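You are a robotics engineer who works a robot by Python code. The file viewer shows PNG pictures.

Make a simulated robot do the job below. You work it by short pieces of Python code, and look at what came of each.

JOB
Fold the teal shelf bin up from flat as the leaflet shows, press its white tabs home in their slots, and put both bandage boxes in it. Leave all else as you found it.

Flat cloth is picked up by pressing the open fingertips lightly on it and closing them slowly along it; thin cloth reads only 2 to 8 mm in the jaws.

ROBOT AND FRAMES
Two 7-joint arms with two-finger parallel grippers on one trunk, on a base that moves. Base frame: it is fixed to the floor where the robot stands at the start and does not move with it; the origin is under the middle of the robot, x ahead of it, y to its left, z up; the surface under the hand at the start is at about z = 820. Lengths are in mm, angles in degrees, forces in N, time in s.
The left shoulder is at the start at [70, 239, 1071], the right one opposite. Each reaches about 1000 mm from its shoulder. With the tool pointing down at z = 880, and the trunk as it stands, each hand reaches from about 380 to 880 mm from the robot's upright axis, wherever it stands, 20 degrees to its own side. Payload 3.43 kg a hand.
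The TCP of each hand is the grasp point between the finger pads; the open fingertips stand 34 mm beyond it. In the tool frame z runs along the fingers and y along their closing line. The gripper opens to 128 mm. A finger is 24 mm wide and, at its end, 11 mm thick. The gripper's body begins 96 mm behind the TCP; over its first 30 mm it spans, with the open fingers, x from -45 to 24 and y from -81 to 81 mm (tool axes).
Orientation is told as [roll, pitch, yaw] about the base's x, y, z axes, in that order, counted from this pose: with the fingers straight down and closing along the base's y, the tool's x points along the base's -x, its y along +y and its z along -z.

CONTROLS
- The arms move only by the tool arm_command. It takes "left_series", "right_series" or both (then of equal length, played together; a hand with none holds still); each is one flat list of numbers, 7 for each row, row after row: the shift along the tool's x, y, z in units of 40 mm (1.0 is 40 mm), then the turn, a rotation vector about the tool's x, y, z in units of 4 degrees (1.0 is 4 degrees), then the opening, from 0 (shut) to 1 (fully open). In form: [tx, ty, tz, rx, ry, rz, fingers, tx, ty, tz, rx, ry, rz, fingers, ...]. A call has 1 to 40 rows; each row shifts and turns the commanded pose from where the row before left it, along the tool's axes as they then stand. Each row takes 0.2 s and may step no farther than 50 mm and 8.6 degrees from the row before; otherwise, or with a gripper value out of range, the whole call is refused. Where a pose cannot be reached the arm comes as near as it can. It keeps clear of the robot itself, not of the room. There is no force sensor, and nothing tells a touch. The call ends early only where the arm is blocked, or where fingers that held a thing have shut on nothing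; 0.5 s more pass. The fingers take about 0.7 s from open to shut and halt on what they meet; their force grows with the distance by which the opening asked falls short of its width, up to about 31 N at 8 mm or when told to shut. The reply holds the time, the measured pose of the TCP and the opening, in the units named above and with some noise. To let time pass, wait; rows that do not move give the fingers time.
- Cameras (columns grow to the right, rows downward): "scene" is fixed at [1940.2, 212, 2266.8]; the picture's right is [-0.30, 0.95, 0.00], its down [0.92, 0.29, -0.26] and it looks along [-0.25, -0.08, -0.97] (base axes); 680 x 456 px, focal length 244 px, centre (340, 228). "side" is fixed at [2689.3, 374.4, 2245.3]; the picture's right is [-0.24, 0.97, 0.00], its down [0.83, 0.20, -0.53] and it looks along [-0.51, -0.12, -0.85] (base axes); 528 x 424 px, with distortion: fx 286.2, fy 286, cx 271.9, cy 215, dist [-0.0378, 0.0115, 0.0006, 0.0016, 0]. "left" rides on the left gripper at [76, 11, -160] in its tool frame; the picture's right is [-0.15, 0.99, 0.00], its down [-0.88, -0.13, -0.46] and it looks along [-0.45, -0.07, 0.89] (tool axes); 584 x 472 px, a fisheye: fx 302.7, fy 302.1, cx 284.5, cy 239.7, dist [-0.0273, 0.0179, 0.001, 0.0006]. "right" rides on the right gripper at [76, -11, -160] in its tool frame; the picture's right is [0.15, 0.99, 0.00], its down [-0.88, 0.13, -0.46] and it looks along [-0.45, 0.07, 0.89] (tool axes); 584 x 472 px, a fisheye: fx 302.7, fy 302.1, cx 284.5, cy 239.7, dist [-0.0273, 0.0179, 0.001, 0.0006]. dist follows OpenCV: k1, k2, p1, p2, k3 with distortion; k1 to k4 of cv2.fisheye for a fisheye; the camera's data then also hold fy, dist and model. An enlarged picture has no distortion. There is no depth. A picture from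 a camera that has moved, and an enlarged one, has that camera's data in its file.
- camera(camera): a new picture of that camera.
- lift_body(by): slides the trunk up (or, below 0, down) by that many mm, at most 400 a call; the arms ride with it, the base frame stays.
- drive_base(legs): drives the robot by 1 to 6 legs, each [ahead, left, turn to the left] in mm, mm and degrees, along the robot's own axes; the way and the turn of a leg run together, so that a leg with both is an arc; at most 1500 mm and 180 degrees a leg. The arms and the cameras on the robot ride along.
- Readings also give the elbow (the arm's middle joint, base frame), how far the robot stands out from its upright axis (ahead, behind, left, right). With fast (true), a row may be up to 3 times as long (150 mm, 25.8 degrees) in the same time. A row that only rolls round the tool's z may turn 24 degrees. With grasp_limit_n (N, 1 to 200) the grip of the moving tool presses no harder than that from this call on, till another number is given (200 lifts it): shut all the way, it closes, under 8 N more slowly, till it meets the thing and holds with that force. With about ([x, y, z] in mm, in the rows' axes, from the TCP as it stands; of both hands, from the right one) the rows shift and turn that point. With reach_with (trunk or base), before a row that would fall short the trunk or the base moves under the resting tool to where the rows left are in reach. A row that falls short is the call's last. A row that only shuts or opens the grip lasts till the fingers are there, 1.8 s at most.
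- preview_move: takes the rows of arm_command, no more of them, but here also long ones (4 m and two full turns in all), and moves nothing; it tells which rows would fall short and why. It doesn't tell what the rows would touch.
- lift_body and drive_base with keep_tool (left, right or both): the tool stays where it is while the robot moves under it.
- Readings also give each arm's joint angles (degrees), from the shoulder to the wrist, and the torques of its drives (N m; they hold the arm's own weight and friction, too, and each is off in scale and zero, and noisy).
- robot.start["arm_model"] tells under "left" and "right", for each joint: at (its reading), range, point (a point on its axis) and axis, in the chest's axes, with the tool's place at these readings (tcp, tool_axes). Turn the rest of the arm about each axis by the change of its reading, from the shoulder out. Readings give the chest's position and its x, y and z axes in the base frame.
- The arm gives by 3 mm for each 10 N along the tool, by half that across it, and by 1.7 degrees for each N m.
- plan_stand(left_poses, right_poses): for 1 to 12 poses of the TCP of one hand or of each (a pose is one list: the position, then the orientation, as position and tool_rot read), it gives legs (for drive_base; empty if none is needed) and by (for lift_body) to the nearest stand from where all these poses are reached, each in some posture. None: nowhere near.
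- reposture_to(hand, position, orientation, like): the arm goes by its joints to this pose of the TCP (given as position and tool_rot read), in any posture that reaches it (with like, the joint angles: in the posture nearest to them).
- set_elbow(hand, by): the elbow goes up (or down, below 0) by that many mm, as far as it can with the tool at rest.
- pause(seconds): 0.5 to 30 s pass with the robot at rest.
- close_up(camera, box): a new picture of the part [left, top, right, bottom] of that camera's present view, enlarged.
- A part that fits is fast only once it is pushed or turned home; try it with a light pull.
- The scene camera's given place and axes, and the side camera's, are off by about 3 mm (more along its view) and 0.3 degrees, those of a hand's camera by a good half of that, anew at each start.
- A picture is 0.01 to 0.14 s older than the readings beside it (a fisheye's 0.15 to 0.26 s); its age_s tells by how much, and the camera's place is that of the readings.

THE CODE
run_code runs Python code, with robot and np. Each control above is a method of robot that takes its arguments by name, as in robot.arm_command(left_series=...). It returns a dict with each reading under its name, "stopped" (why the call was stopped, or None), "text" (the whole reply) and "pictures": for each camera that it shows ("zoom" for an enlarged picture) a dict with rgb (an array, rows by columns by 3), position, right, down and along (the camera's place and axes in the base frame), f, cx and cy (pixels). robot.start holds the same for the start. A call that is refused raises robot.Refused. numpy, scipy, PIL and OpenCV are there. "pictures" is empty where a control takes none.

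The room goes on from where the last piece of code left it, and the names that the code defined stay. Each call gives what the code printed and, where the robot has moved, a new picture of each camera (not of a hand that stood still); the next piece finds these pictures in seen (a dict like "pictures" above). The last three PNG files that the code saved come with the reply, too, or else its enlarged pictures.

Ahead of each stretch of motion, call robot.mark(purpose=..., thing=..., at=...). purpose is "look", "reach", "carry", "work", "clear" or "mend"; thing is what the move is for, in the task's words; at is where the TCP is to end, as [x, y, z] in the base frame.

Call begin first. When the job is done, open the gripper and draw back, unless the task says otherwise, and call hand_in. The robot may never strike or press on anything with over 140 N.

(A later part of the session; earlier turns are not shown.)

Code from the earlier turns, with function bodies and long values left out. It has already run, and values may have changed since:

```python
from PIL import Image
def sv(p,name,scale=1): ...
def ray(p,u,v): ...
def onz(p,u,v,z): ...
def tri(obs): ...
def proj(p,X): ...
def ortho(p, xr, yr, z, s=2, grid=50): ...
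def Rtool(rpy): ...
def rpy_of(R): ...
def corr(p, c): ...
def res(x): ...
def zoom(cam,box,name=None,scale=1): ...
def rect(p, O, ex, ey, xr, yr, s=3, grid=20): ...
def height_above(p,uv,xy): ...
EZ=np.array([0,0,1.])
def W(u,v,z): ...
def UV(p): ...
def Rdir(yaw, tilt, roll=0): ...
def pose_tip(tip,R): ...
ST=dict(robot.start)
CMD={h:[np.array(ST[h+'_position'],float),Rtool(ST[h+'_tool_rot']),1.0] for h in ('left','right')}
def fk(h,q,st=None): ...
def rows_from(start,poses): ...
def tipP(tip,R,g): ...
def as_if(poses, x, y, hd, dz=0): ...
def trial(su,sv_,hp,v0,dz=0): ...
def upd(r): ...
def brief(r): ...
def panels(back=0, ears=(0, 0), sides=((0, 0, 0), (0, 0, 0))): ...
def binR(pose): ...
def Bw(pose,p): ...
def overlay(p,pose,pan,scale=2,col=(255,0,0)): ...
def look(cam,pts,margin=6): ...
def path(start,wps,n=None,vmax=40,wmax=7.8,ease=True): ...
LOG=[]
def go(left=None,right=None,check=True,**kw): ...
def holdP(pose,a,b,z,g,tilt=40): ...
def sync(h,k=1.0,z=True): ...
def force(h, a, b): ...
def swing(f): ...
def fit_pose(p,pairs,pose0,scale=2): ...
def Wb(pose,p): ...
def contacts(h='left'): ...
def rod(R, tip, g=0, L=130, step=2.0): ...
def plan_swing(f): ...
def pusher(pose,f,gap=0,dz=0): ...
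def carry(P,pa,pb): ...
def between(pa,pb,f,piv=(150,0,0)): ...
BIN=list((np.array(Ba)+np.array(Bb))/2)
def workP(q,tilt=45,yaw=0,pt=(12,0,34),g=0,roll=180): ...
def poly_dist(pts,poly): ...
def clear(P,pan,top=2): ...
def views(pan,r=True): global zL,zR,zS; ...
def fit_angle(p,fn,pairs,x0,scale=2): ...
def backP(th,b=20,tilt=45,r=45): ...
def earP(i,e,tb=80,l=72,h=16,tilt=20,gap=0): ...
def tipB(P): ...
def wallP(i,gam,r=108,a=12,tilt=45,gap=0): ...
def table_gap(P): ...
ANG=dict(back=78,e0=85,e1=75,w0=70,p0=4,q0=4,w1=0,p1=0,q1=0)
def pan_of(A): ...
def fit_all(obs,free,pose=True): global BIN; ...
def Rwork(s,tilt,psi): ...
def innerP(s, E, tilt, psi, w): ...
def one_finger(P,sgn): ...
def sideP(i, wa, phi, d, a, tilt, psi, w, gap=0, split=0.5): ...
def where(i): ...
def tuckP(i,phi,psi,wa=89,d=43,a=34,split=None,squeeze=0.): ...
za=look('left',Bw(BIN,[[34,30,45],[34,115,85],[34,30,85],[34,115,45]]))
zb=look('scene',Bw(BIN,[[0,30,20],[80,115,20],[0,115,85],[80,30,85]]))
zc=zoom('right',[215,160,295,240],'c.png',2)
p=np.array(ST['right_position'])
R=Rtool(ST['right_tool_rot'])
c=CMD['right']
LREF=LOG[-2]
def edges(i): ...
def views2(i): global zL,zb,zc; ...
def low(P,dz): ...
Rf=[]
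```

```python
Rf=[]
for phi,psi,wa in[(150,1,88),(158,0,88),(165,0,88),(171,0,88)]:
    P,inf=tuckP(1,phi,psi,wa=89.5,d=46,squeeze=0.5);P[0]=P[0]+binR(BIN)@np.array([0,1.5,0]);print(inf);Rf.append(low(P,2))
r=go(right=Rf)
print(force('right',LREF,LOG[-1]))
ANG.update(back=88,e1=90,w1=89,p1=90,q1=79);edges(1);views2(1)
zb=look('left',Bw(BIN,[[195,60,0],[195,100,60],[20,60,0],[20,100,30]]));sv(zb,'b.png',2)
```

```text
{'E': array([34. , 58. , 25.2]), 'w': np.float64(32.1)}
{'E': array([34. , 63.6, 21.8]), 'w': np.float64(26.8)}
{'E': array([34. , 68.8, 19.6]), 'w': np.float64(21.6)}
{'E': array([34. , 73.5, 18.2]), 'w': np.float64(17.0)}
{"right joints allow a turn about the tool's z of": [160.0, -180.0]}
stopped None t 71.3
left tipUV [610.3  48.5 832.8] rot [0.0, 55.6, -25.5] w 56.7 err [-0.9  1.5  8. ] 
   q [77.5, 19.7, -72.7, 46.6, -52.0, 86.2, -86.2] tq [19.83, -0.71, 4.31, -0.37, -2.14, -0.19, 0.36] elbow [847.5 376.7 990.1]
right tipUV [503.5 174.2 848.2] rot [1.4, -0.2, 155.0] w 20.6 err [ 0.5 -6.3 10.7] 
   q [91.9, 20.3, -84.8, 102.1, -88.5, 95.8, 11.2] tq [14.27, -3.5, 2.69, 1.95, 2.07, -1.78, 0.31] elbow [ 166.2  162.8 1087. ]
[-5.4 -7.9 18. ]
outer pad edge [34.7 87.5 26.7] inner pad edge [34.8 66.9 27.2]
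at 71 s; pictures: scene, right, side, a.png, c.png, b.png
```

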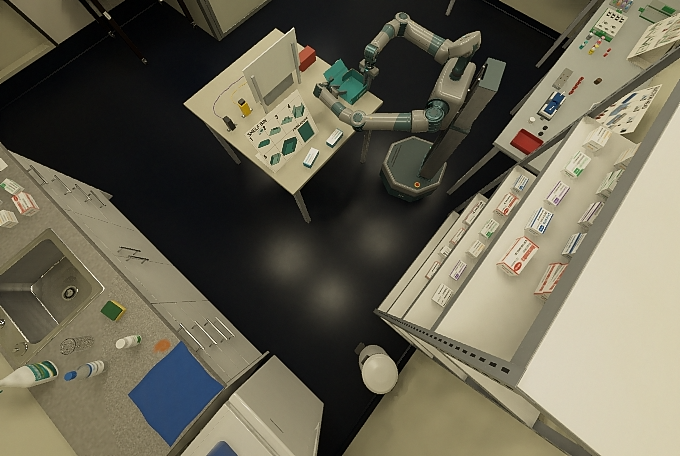

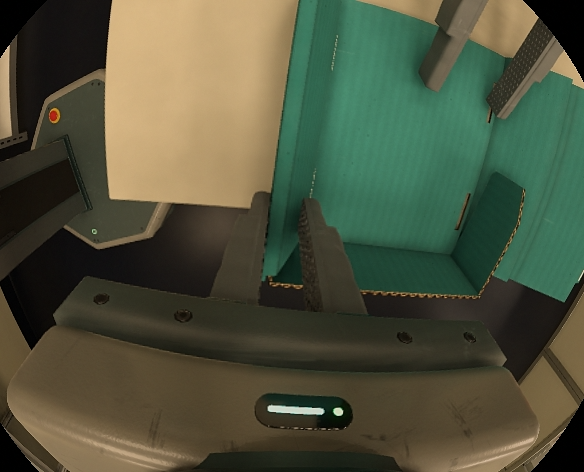

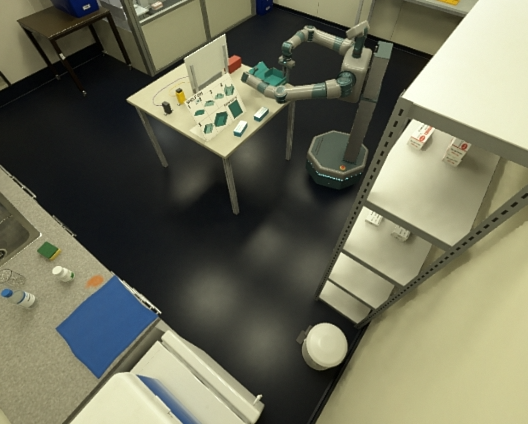

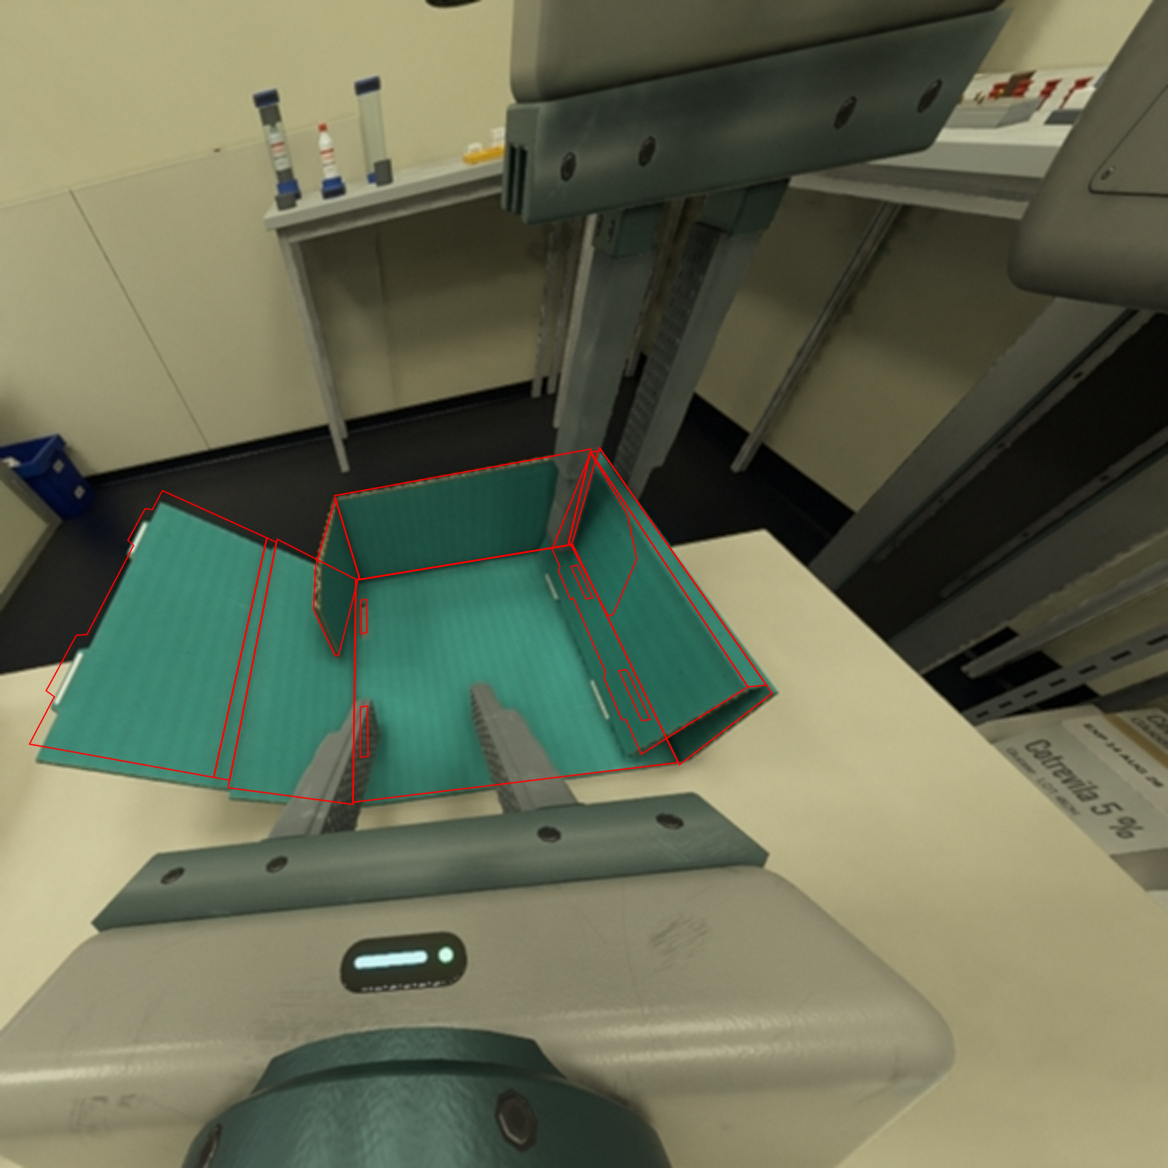

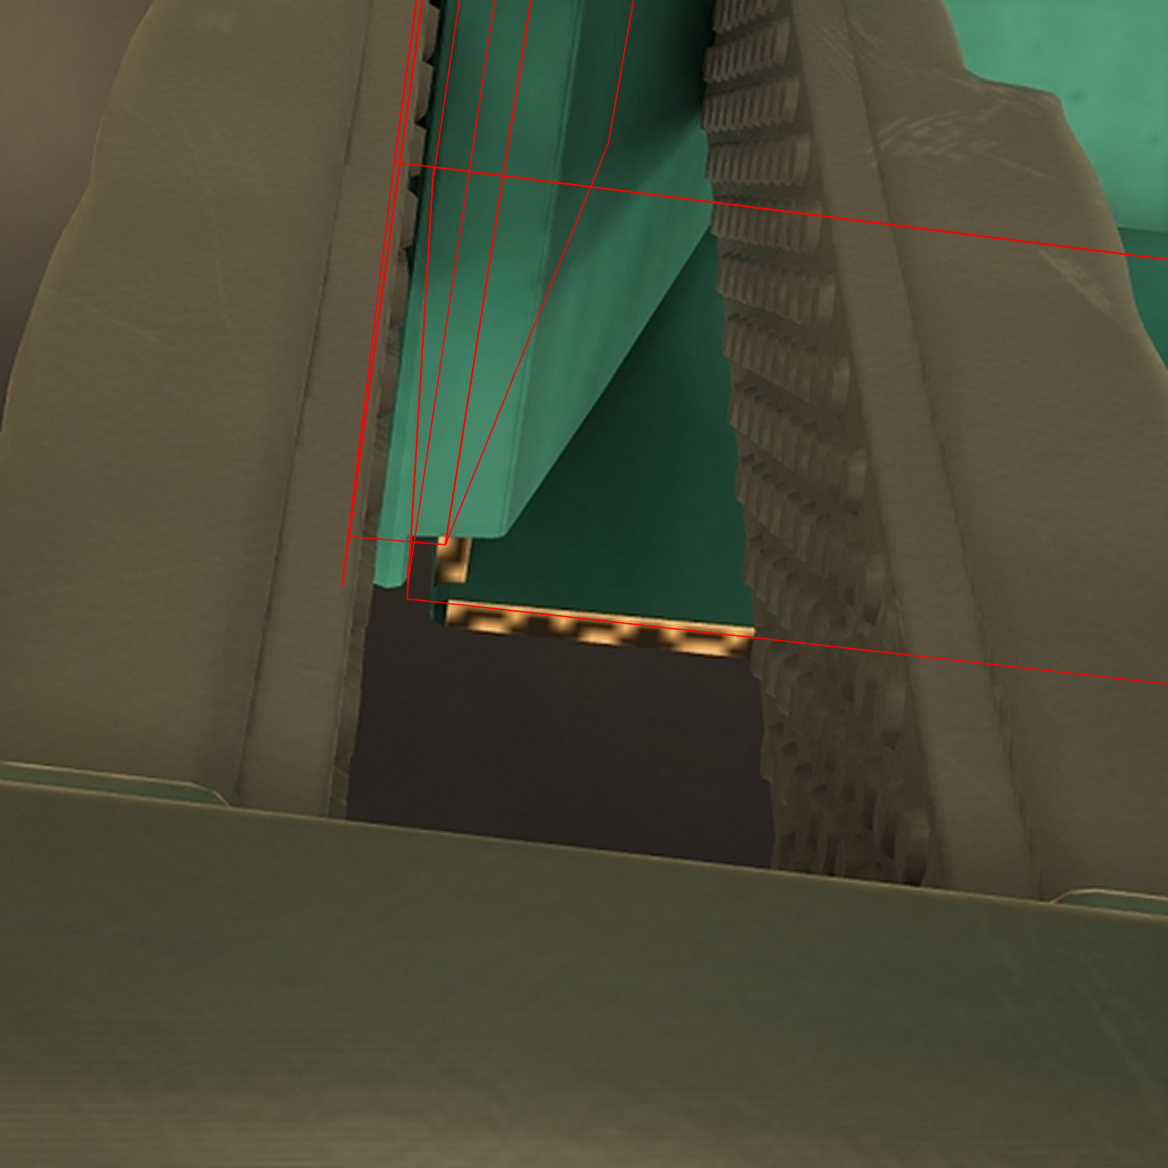

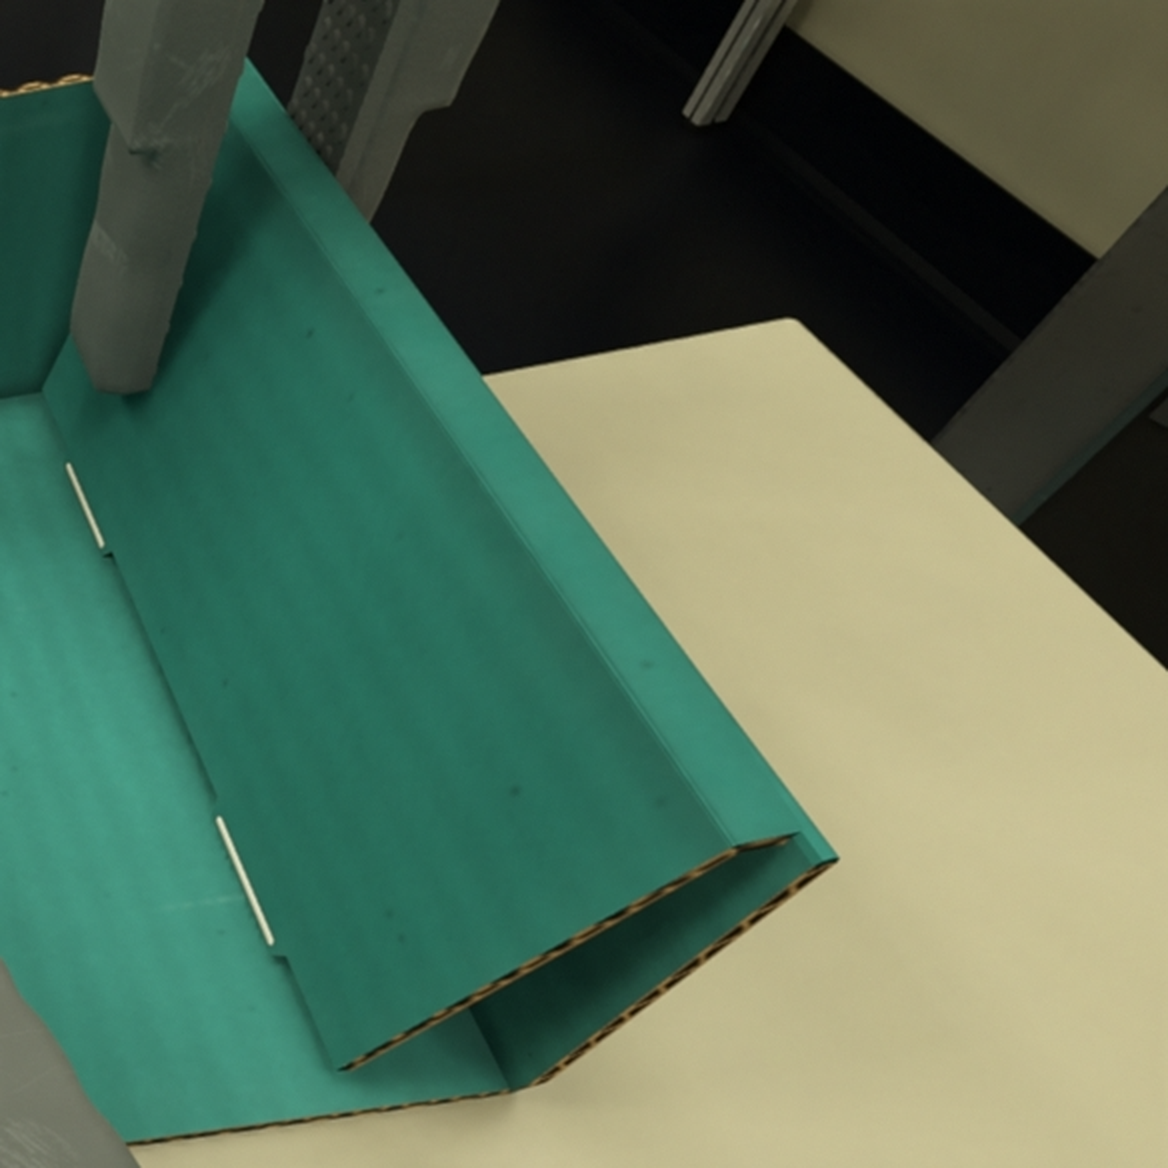

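```python
def pinchP(i,b,h,w,a=34,psi=0):
    s=(-1,1)[i];R=Rwork(s,0,psi);return [Bw(BIN,[a,s*b,h])-34*R[:,2],R,w/128]
Rf=[pinchP(1,82,23,16.5),pinchP(1,81,28,16.5,psi=1),pinchP(1,82,29,12,psi=2),pinchP(1,83.5,29,6,psi=1.5),pinchP(1,84.5,28.5,0,psi=0.5),pinchP(1,84.5,28,0)]
robot.mark(purpose='work',thing='white tabs of the near wall (press them home in their slots)',at=[float(x) for x in Rf[-1][0]])
r=go(right=Rf)
print(force('right',LREF,LOG[-1]))
ANG.update(back=88,e1=90,w1=90,p1=90,q1=90);edges(1);views2(1)
zb=look('left',Bw(BIN,[[195,60,0],[195,100,60],[20,60,0],[20,100,30]]));sv(zb,'b.png',2)
```

```text
{"right joints allow a turn about the tool's z of": [160.0, -180.0]}
stopped None t 72.8
left tipUV [611.3  48.4 832.9] rot [0.2, 55.7, -25.3] w 56.7 err [0.  1.4 8.1] 
   q [77.5, 19.9, -72.7, 47.0, -52.0, 86.1, -85.9] tq [19.87, -1.09, 4.33, -1.22, -2.24, -0.01, 0.29] elbow [848.2 378.  991.6]
right tipUV [503.5 179.6 850.5] rot [1.3, -0.2, 154.9] w 18.6 err [ 0.4 -1.9  1.2] 
   q [92.1, 20.3, -84.7, 102.9, -88.2, 95.9, 12.1] tq [25.01, 0.13, 11.31, 0.36, 1.29, 0.17, 0.08] elbow [ 168.9  162.2 1090.7]
[ 0.9 -4.7 -7.2]
outer pad edge [34.5 91.9 29. ] inner pad edge [34.6 73.3 29.4]
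at 73 s; pictures: scene, right, side, a.png, c.png, b.png
```

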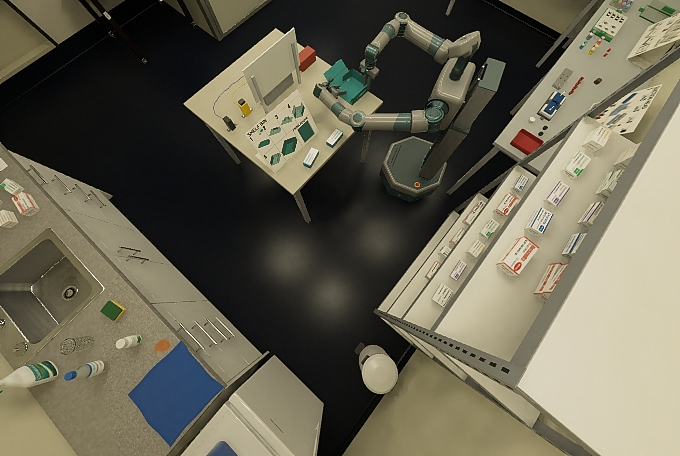

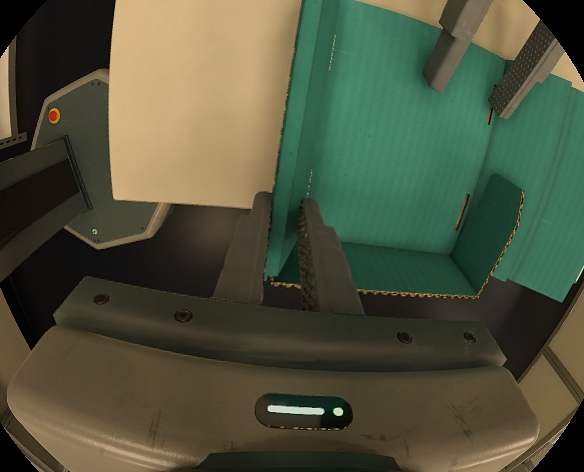

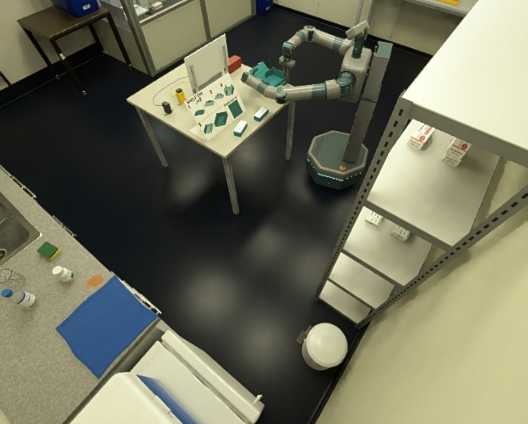

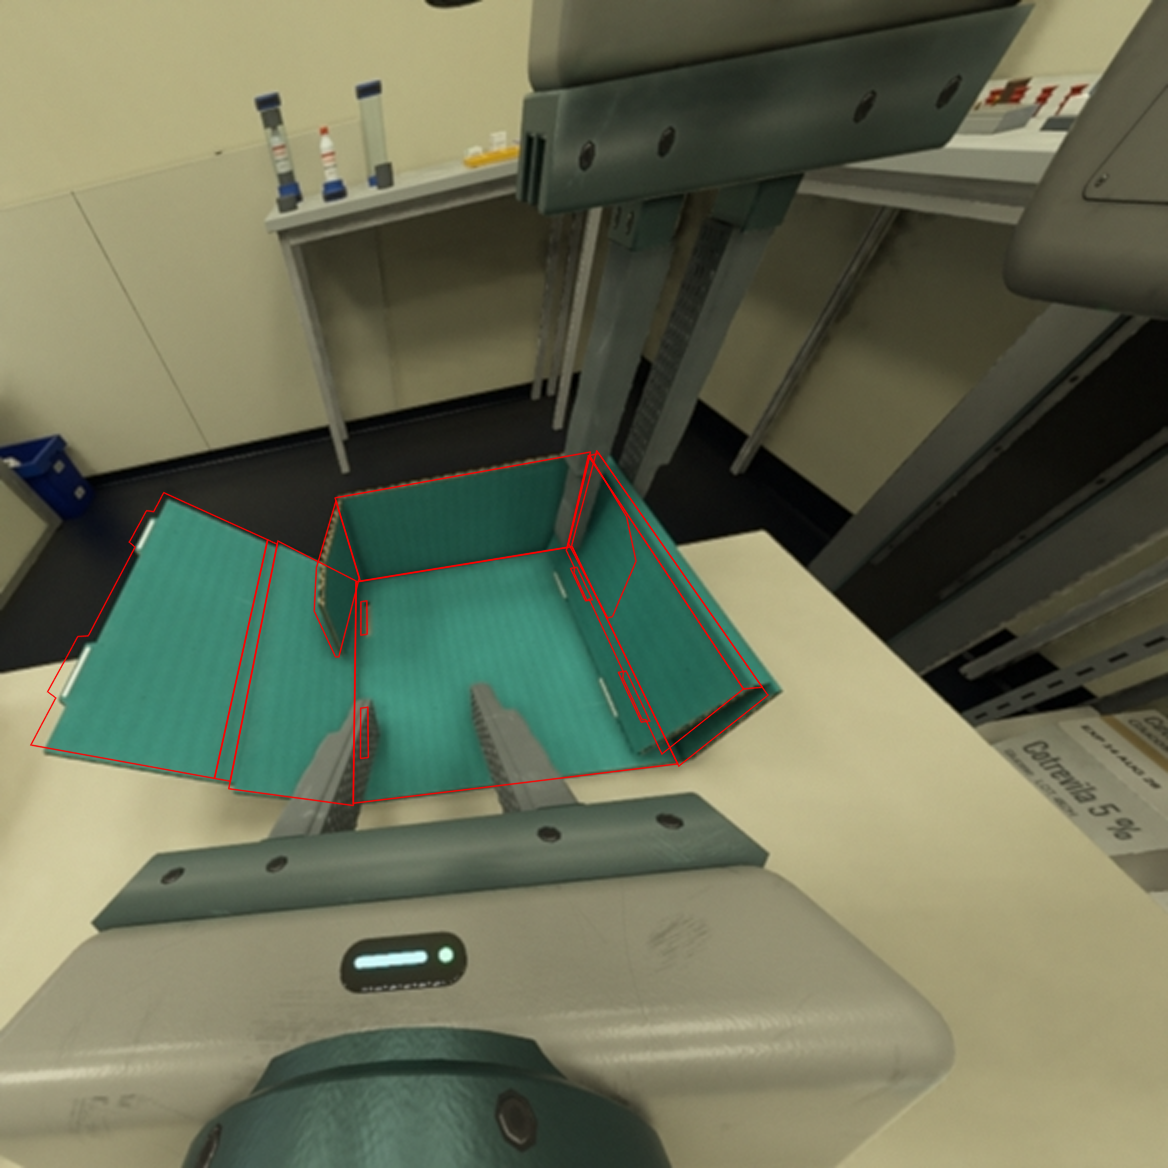

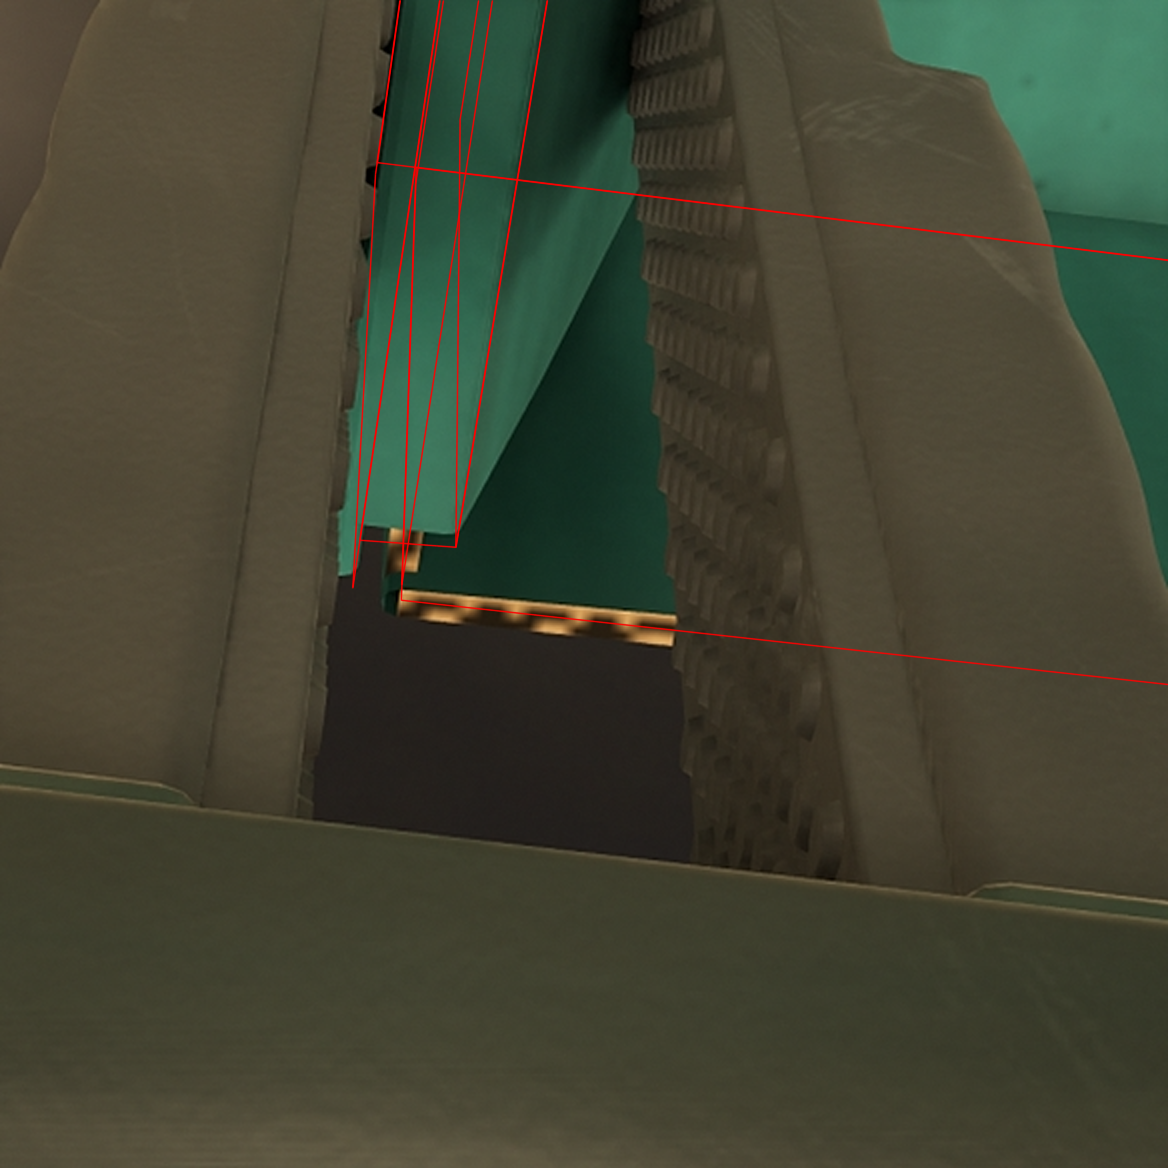

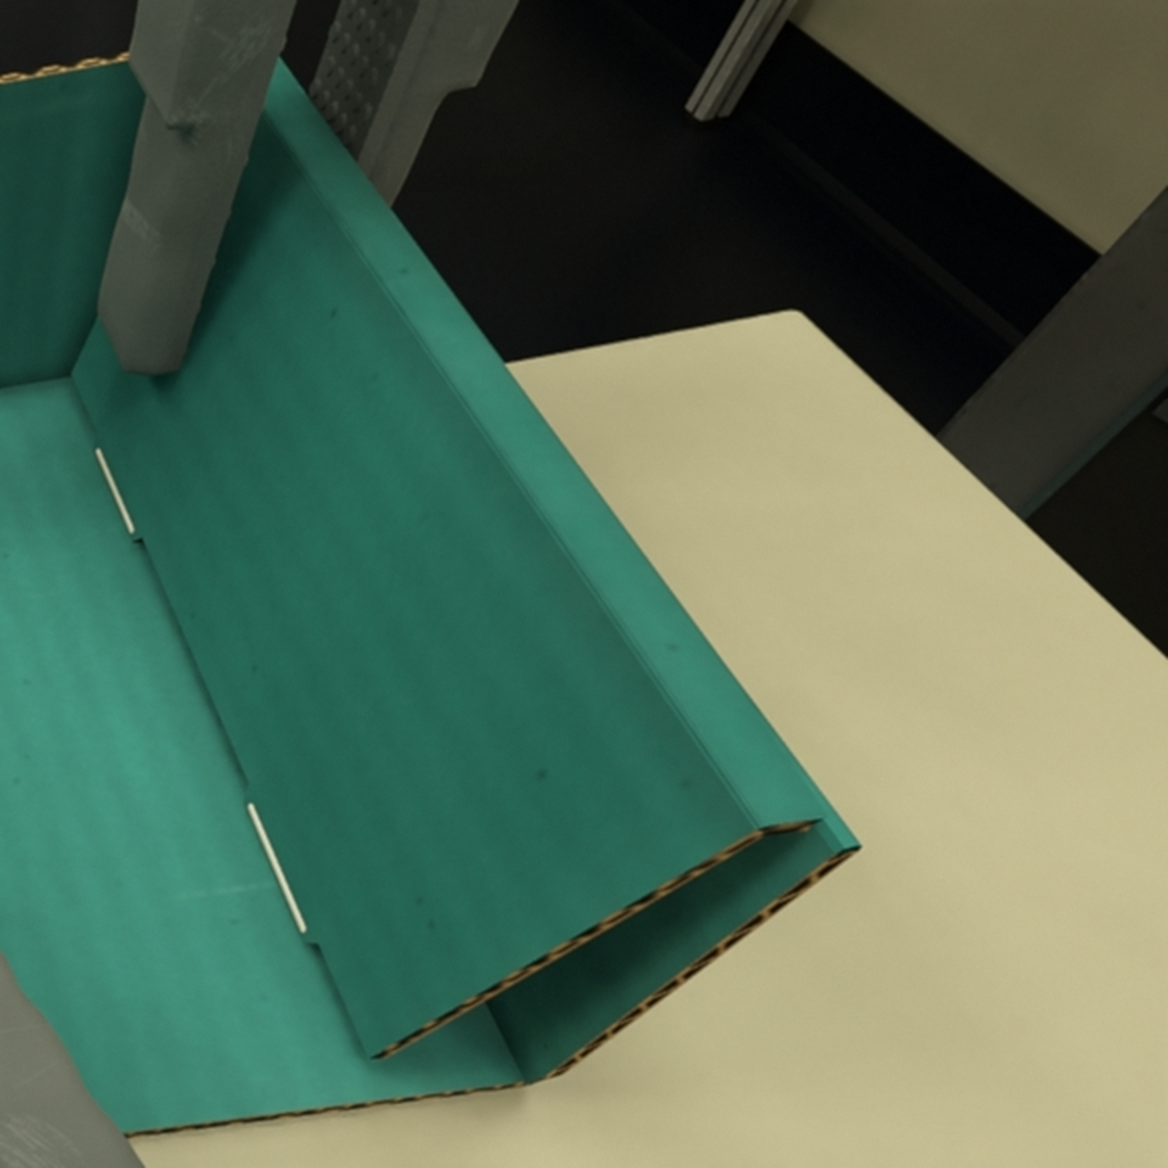

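```python
def strad(i,w,h,bo=92,psi=0,cmd=None,a=34):
    P=pinchP(i,bo-w/2,h,w,a=a,psi=psi)
    if cmd is not None: P[2]=cmd/128
    return P
Rf=[strad(1,19,29,cmd=21),strad(1,23,28,cmd=25),strad(1,27,23,cmd=29,a=36),strad(1,31,16,cmd=33,a=38),strad(1,34,11,cmd=34,a=40),strad(1,34,9.5,cmd=34,a=40)]
robot.mark(purpose='work',thing='white tabs of the near wall (slide the fingers down to the tabs)',at=[float(x) for x in Rf[-1][0]])
r=go(right=Rf)
print(force('right',LREF,LOG[-1]))
ANG.update(back=88,e1=90,w1=90,p1=95,q1=62);edges(1);views2(1)
zb=look('left',Bw(BIN,[[195,50,0],[195,100,60],[20,30,0],[20,100,30]]));sv(zb,'b.png',2)
```

```text
{"right joints allow a turn about the tool's z of": [160.0, -180.0]}
stopped None t 74.4
left tipUV [610.9  48.7 832.8] rot [-0.1, 55.6, -25.5] w 56.7 err [-0.4  1.6  8. ] 
   q [77.5, 19.8, -72.7, 46.8, -52.0, 86.1, -86.1] tq [20.04, -1.21, 4.24, -1.09, -2.13, 0.0, 0.37] elbow [848.7 377.2 989.2]
right tipUV [510.4 171.3 832.7] rot [-0.1, -0.4, 154.8] w 34.0 err [ 1.8 -0.4  1.9] 
   q [90.5, 19.7, -85.3, 100.1, -88.7, 95.0, 9.9] tq [24.42, 0.05, 9.11, -0.99, -0.96, -0.63, 0.02] elbow [ 172.5  163.7 1076.9]
[-3.2  3.   0.3]
outer pad edge [41.7 91.7 11.4] inner pad edge [41.8 57.7 11.4]
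at 74 s; pictures: scene, right, side, a.png, c.png, b.png
```

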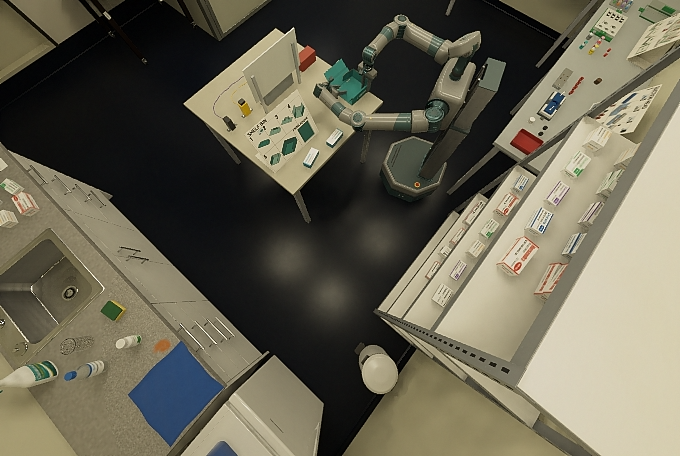

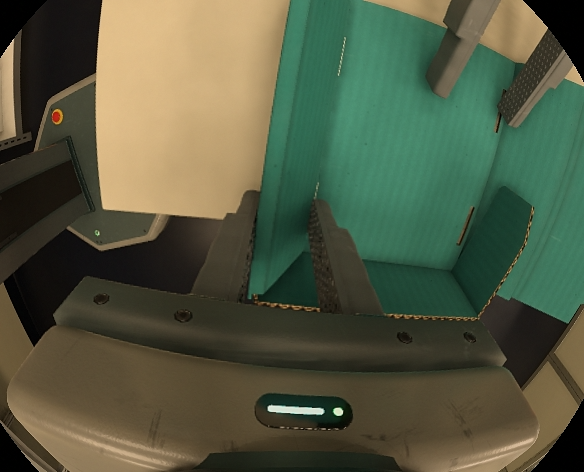

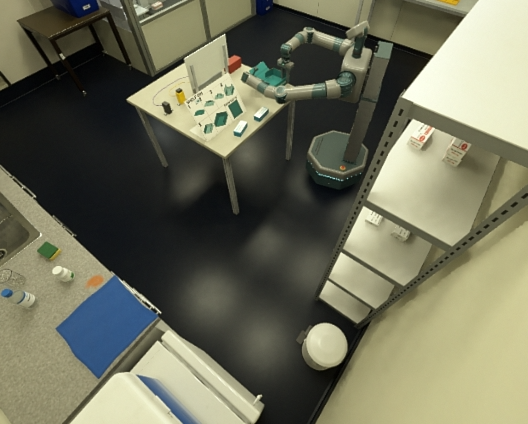

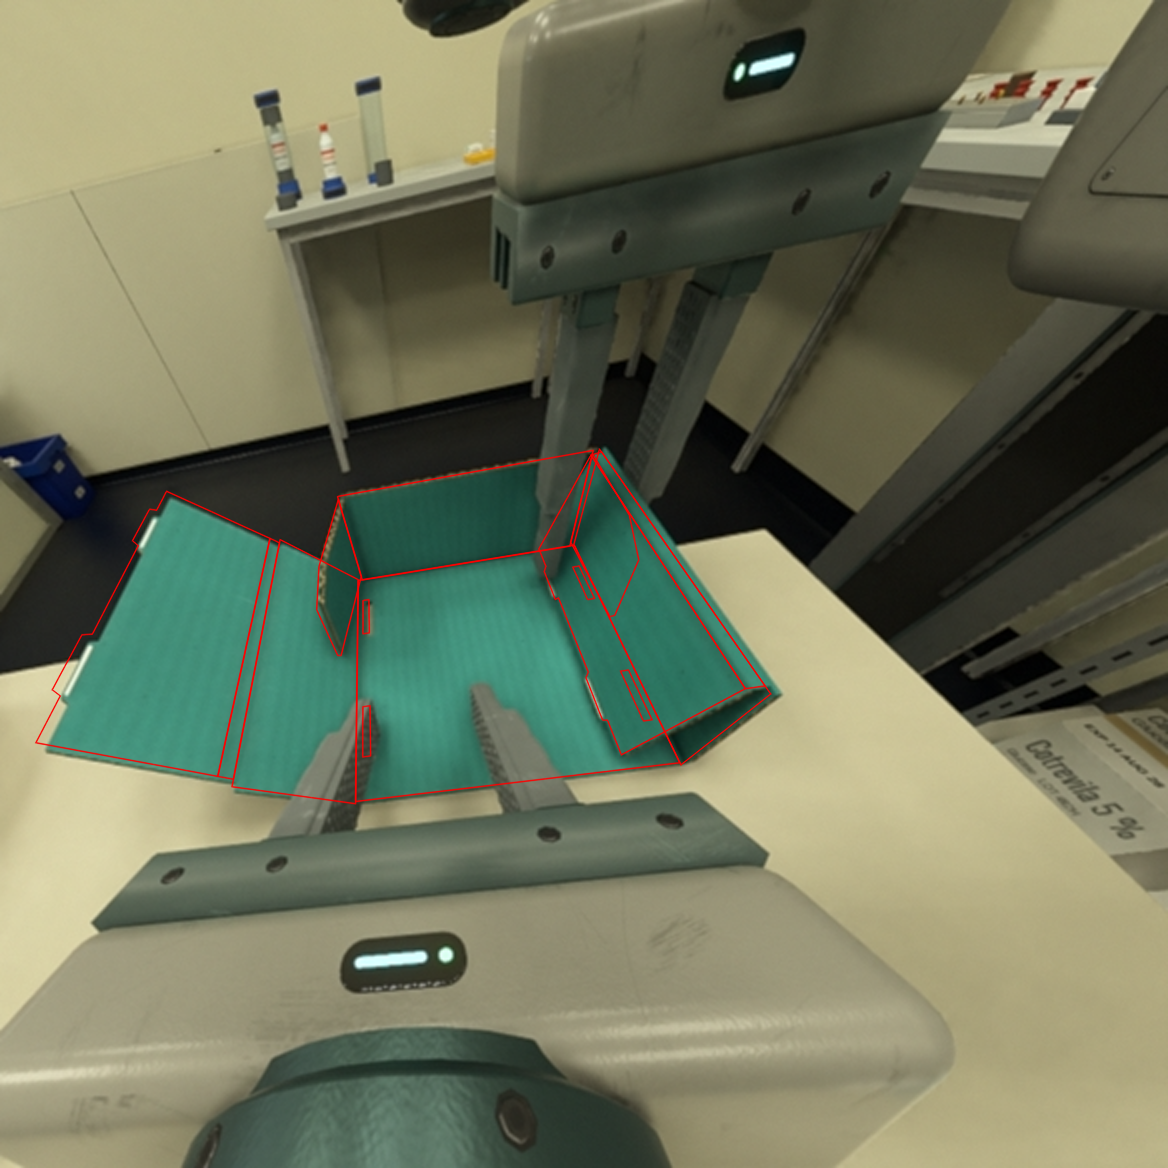

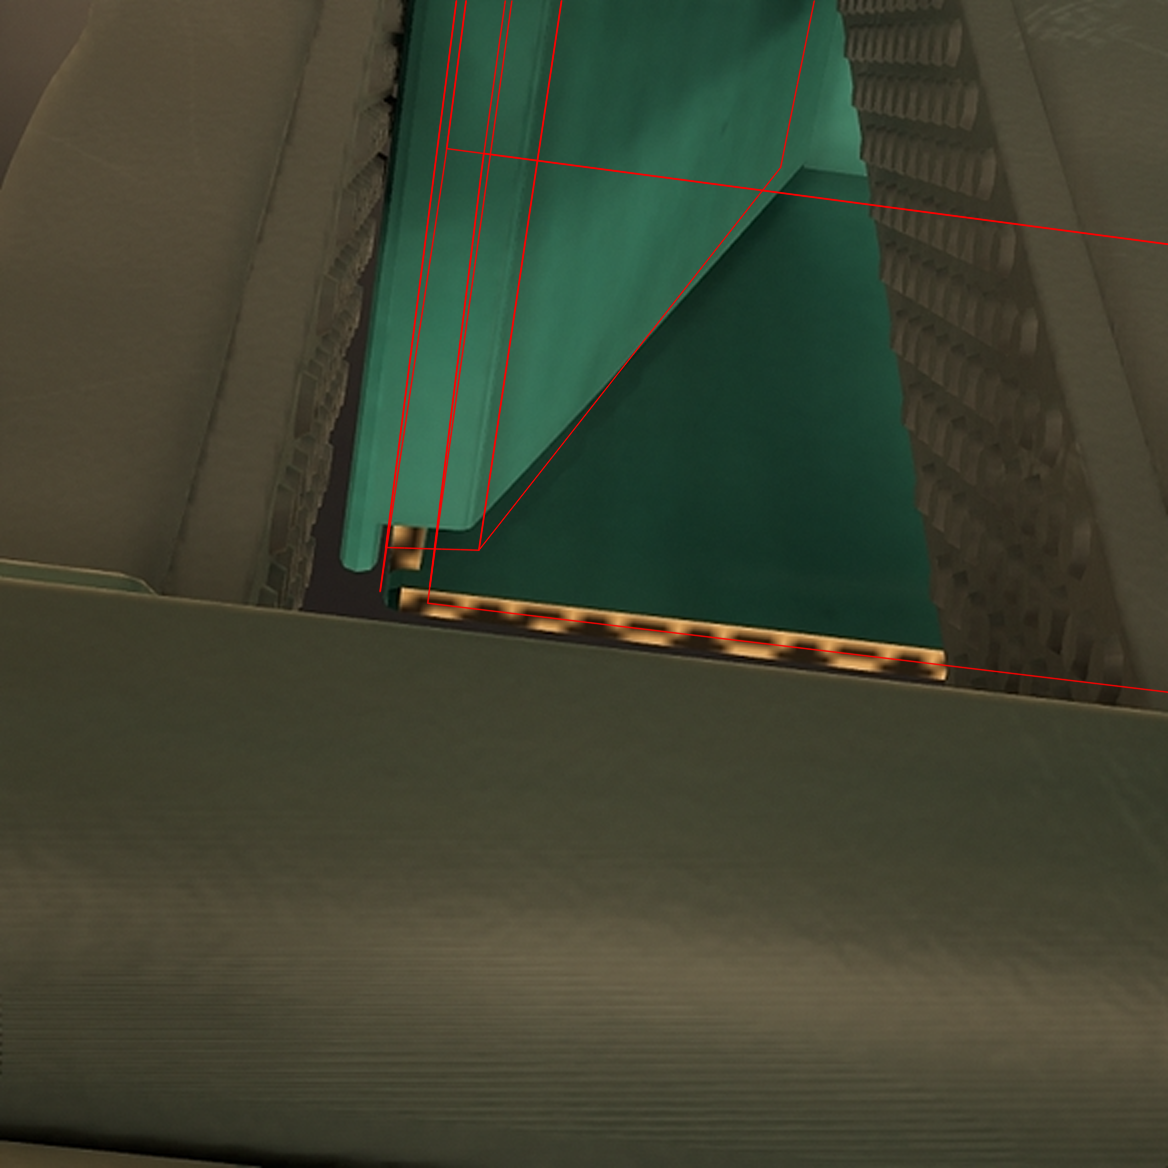

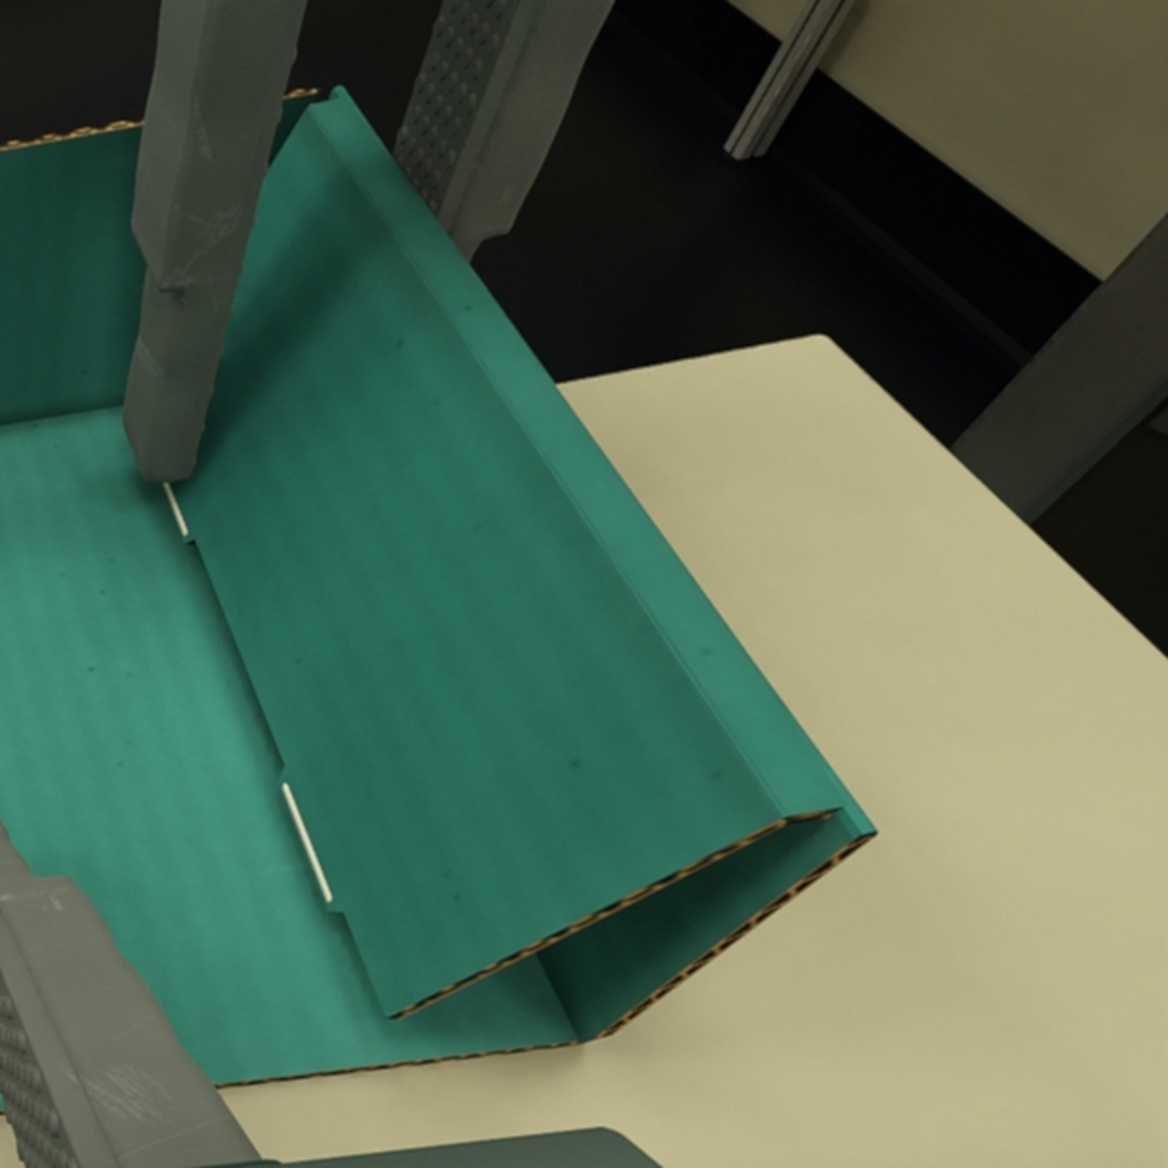

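```python
Rf=[strad(1,31,9.5,cmd=28,a=40,psi=0.3),strad(1,26,9.5,cmd=21,a=40,psi=0.8),strad(1,21,9.5,cmd=14,a=40,psi=1.3),strad(1,16,9.5,cmd=7,a=40,psi=1.3),strad(1,12,9.5,cmd=0,a=40,psi=0.6),strad(1,10,9.3,cmd=0,a=40)]
robot.mark(purpose='work',thing='white tabs of the near wall (press them home in their slots)',at=[float(x) for x in Rf[-1][0]])
r=go(right=Rf)
print(force('right',LREF,LOG[-1]))
ANG.update(back=88,e1=90,w1=90,p1=90,q1=90);edges(1);views2(1)
zb=look('left',Bw(BIN,[[195,60,0],[195,100,60],[20,60,0],[20,100,30]]));sv(zb,'b.png',2)
```

```text
{"right joints allow a turn about the tool's z of": [160.0, -180.0]}
stopped None t 76.3
left tipUV [611.   48.3 832.9] rot [-0.1, 55.8, -25.5] w 56.7 err [-0.3  1.3  8.1] 
   q [77.5, 19.8, -72.7, 46.9, -52.0, 86.1, -86.1] tq [20.14, -0.86, 4.33, -0.4, -2.25, -0.11, 0.36] elbow [848.7 377.2 989.2]
right tipUV [509.5 181.6 833.1] rot [0.3, 0.0, 154.9] w 8.8 err [ 0.3 -2.2  2.5] 
   q [90.5, 19.7, -85.2, 102.2, -89.0, 94.8, 11.8] tq [22.35, -0.84, 8.39, 0.93, 0.82, -0.1, 0.1] elbow [ 172.5  163.7 1076.9]
[-0.3 -3.3  0.6]
outer pad edge [40.4 89.2 11.8] inner pad edge [40.4 80.4 11.8]
at 76 s; pictures: scene, right, side, a.png, c.png, b.png
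```

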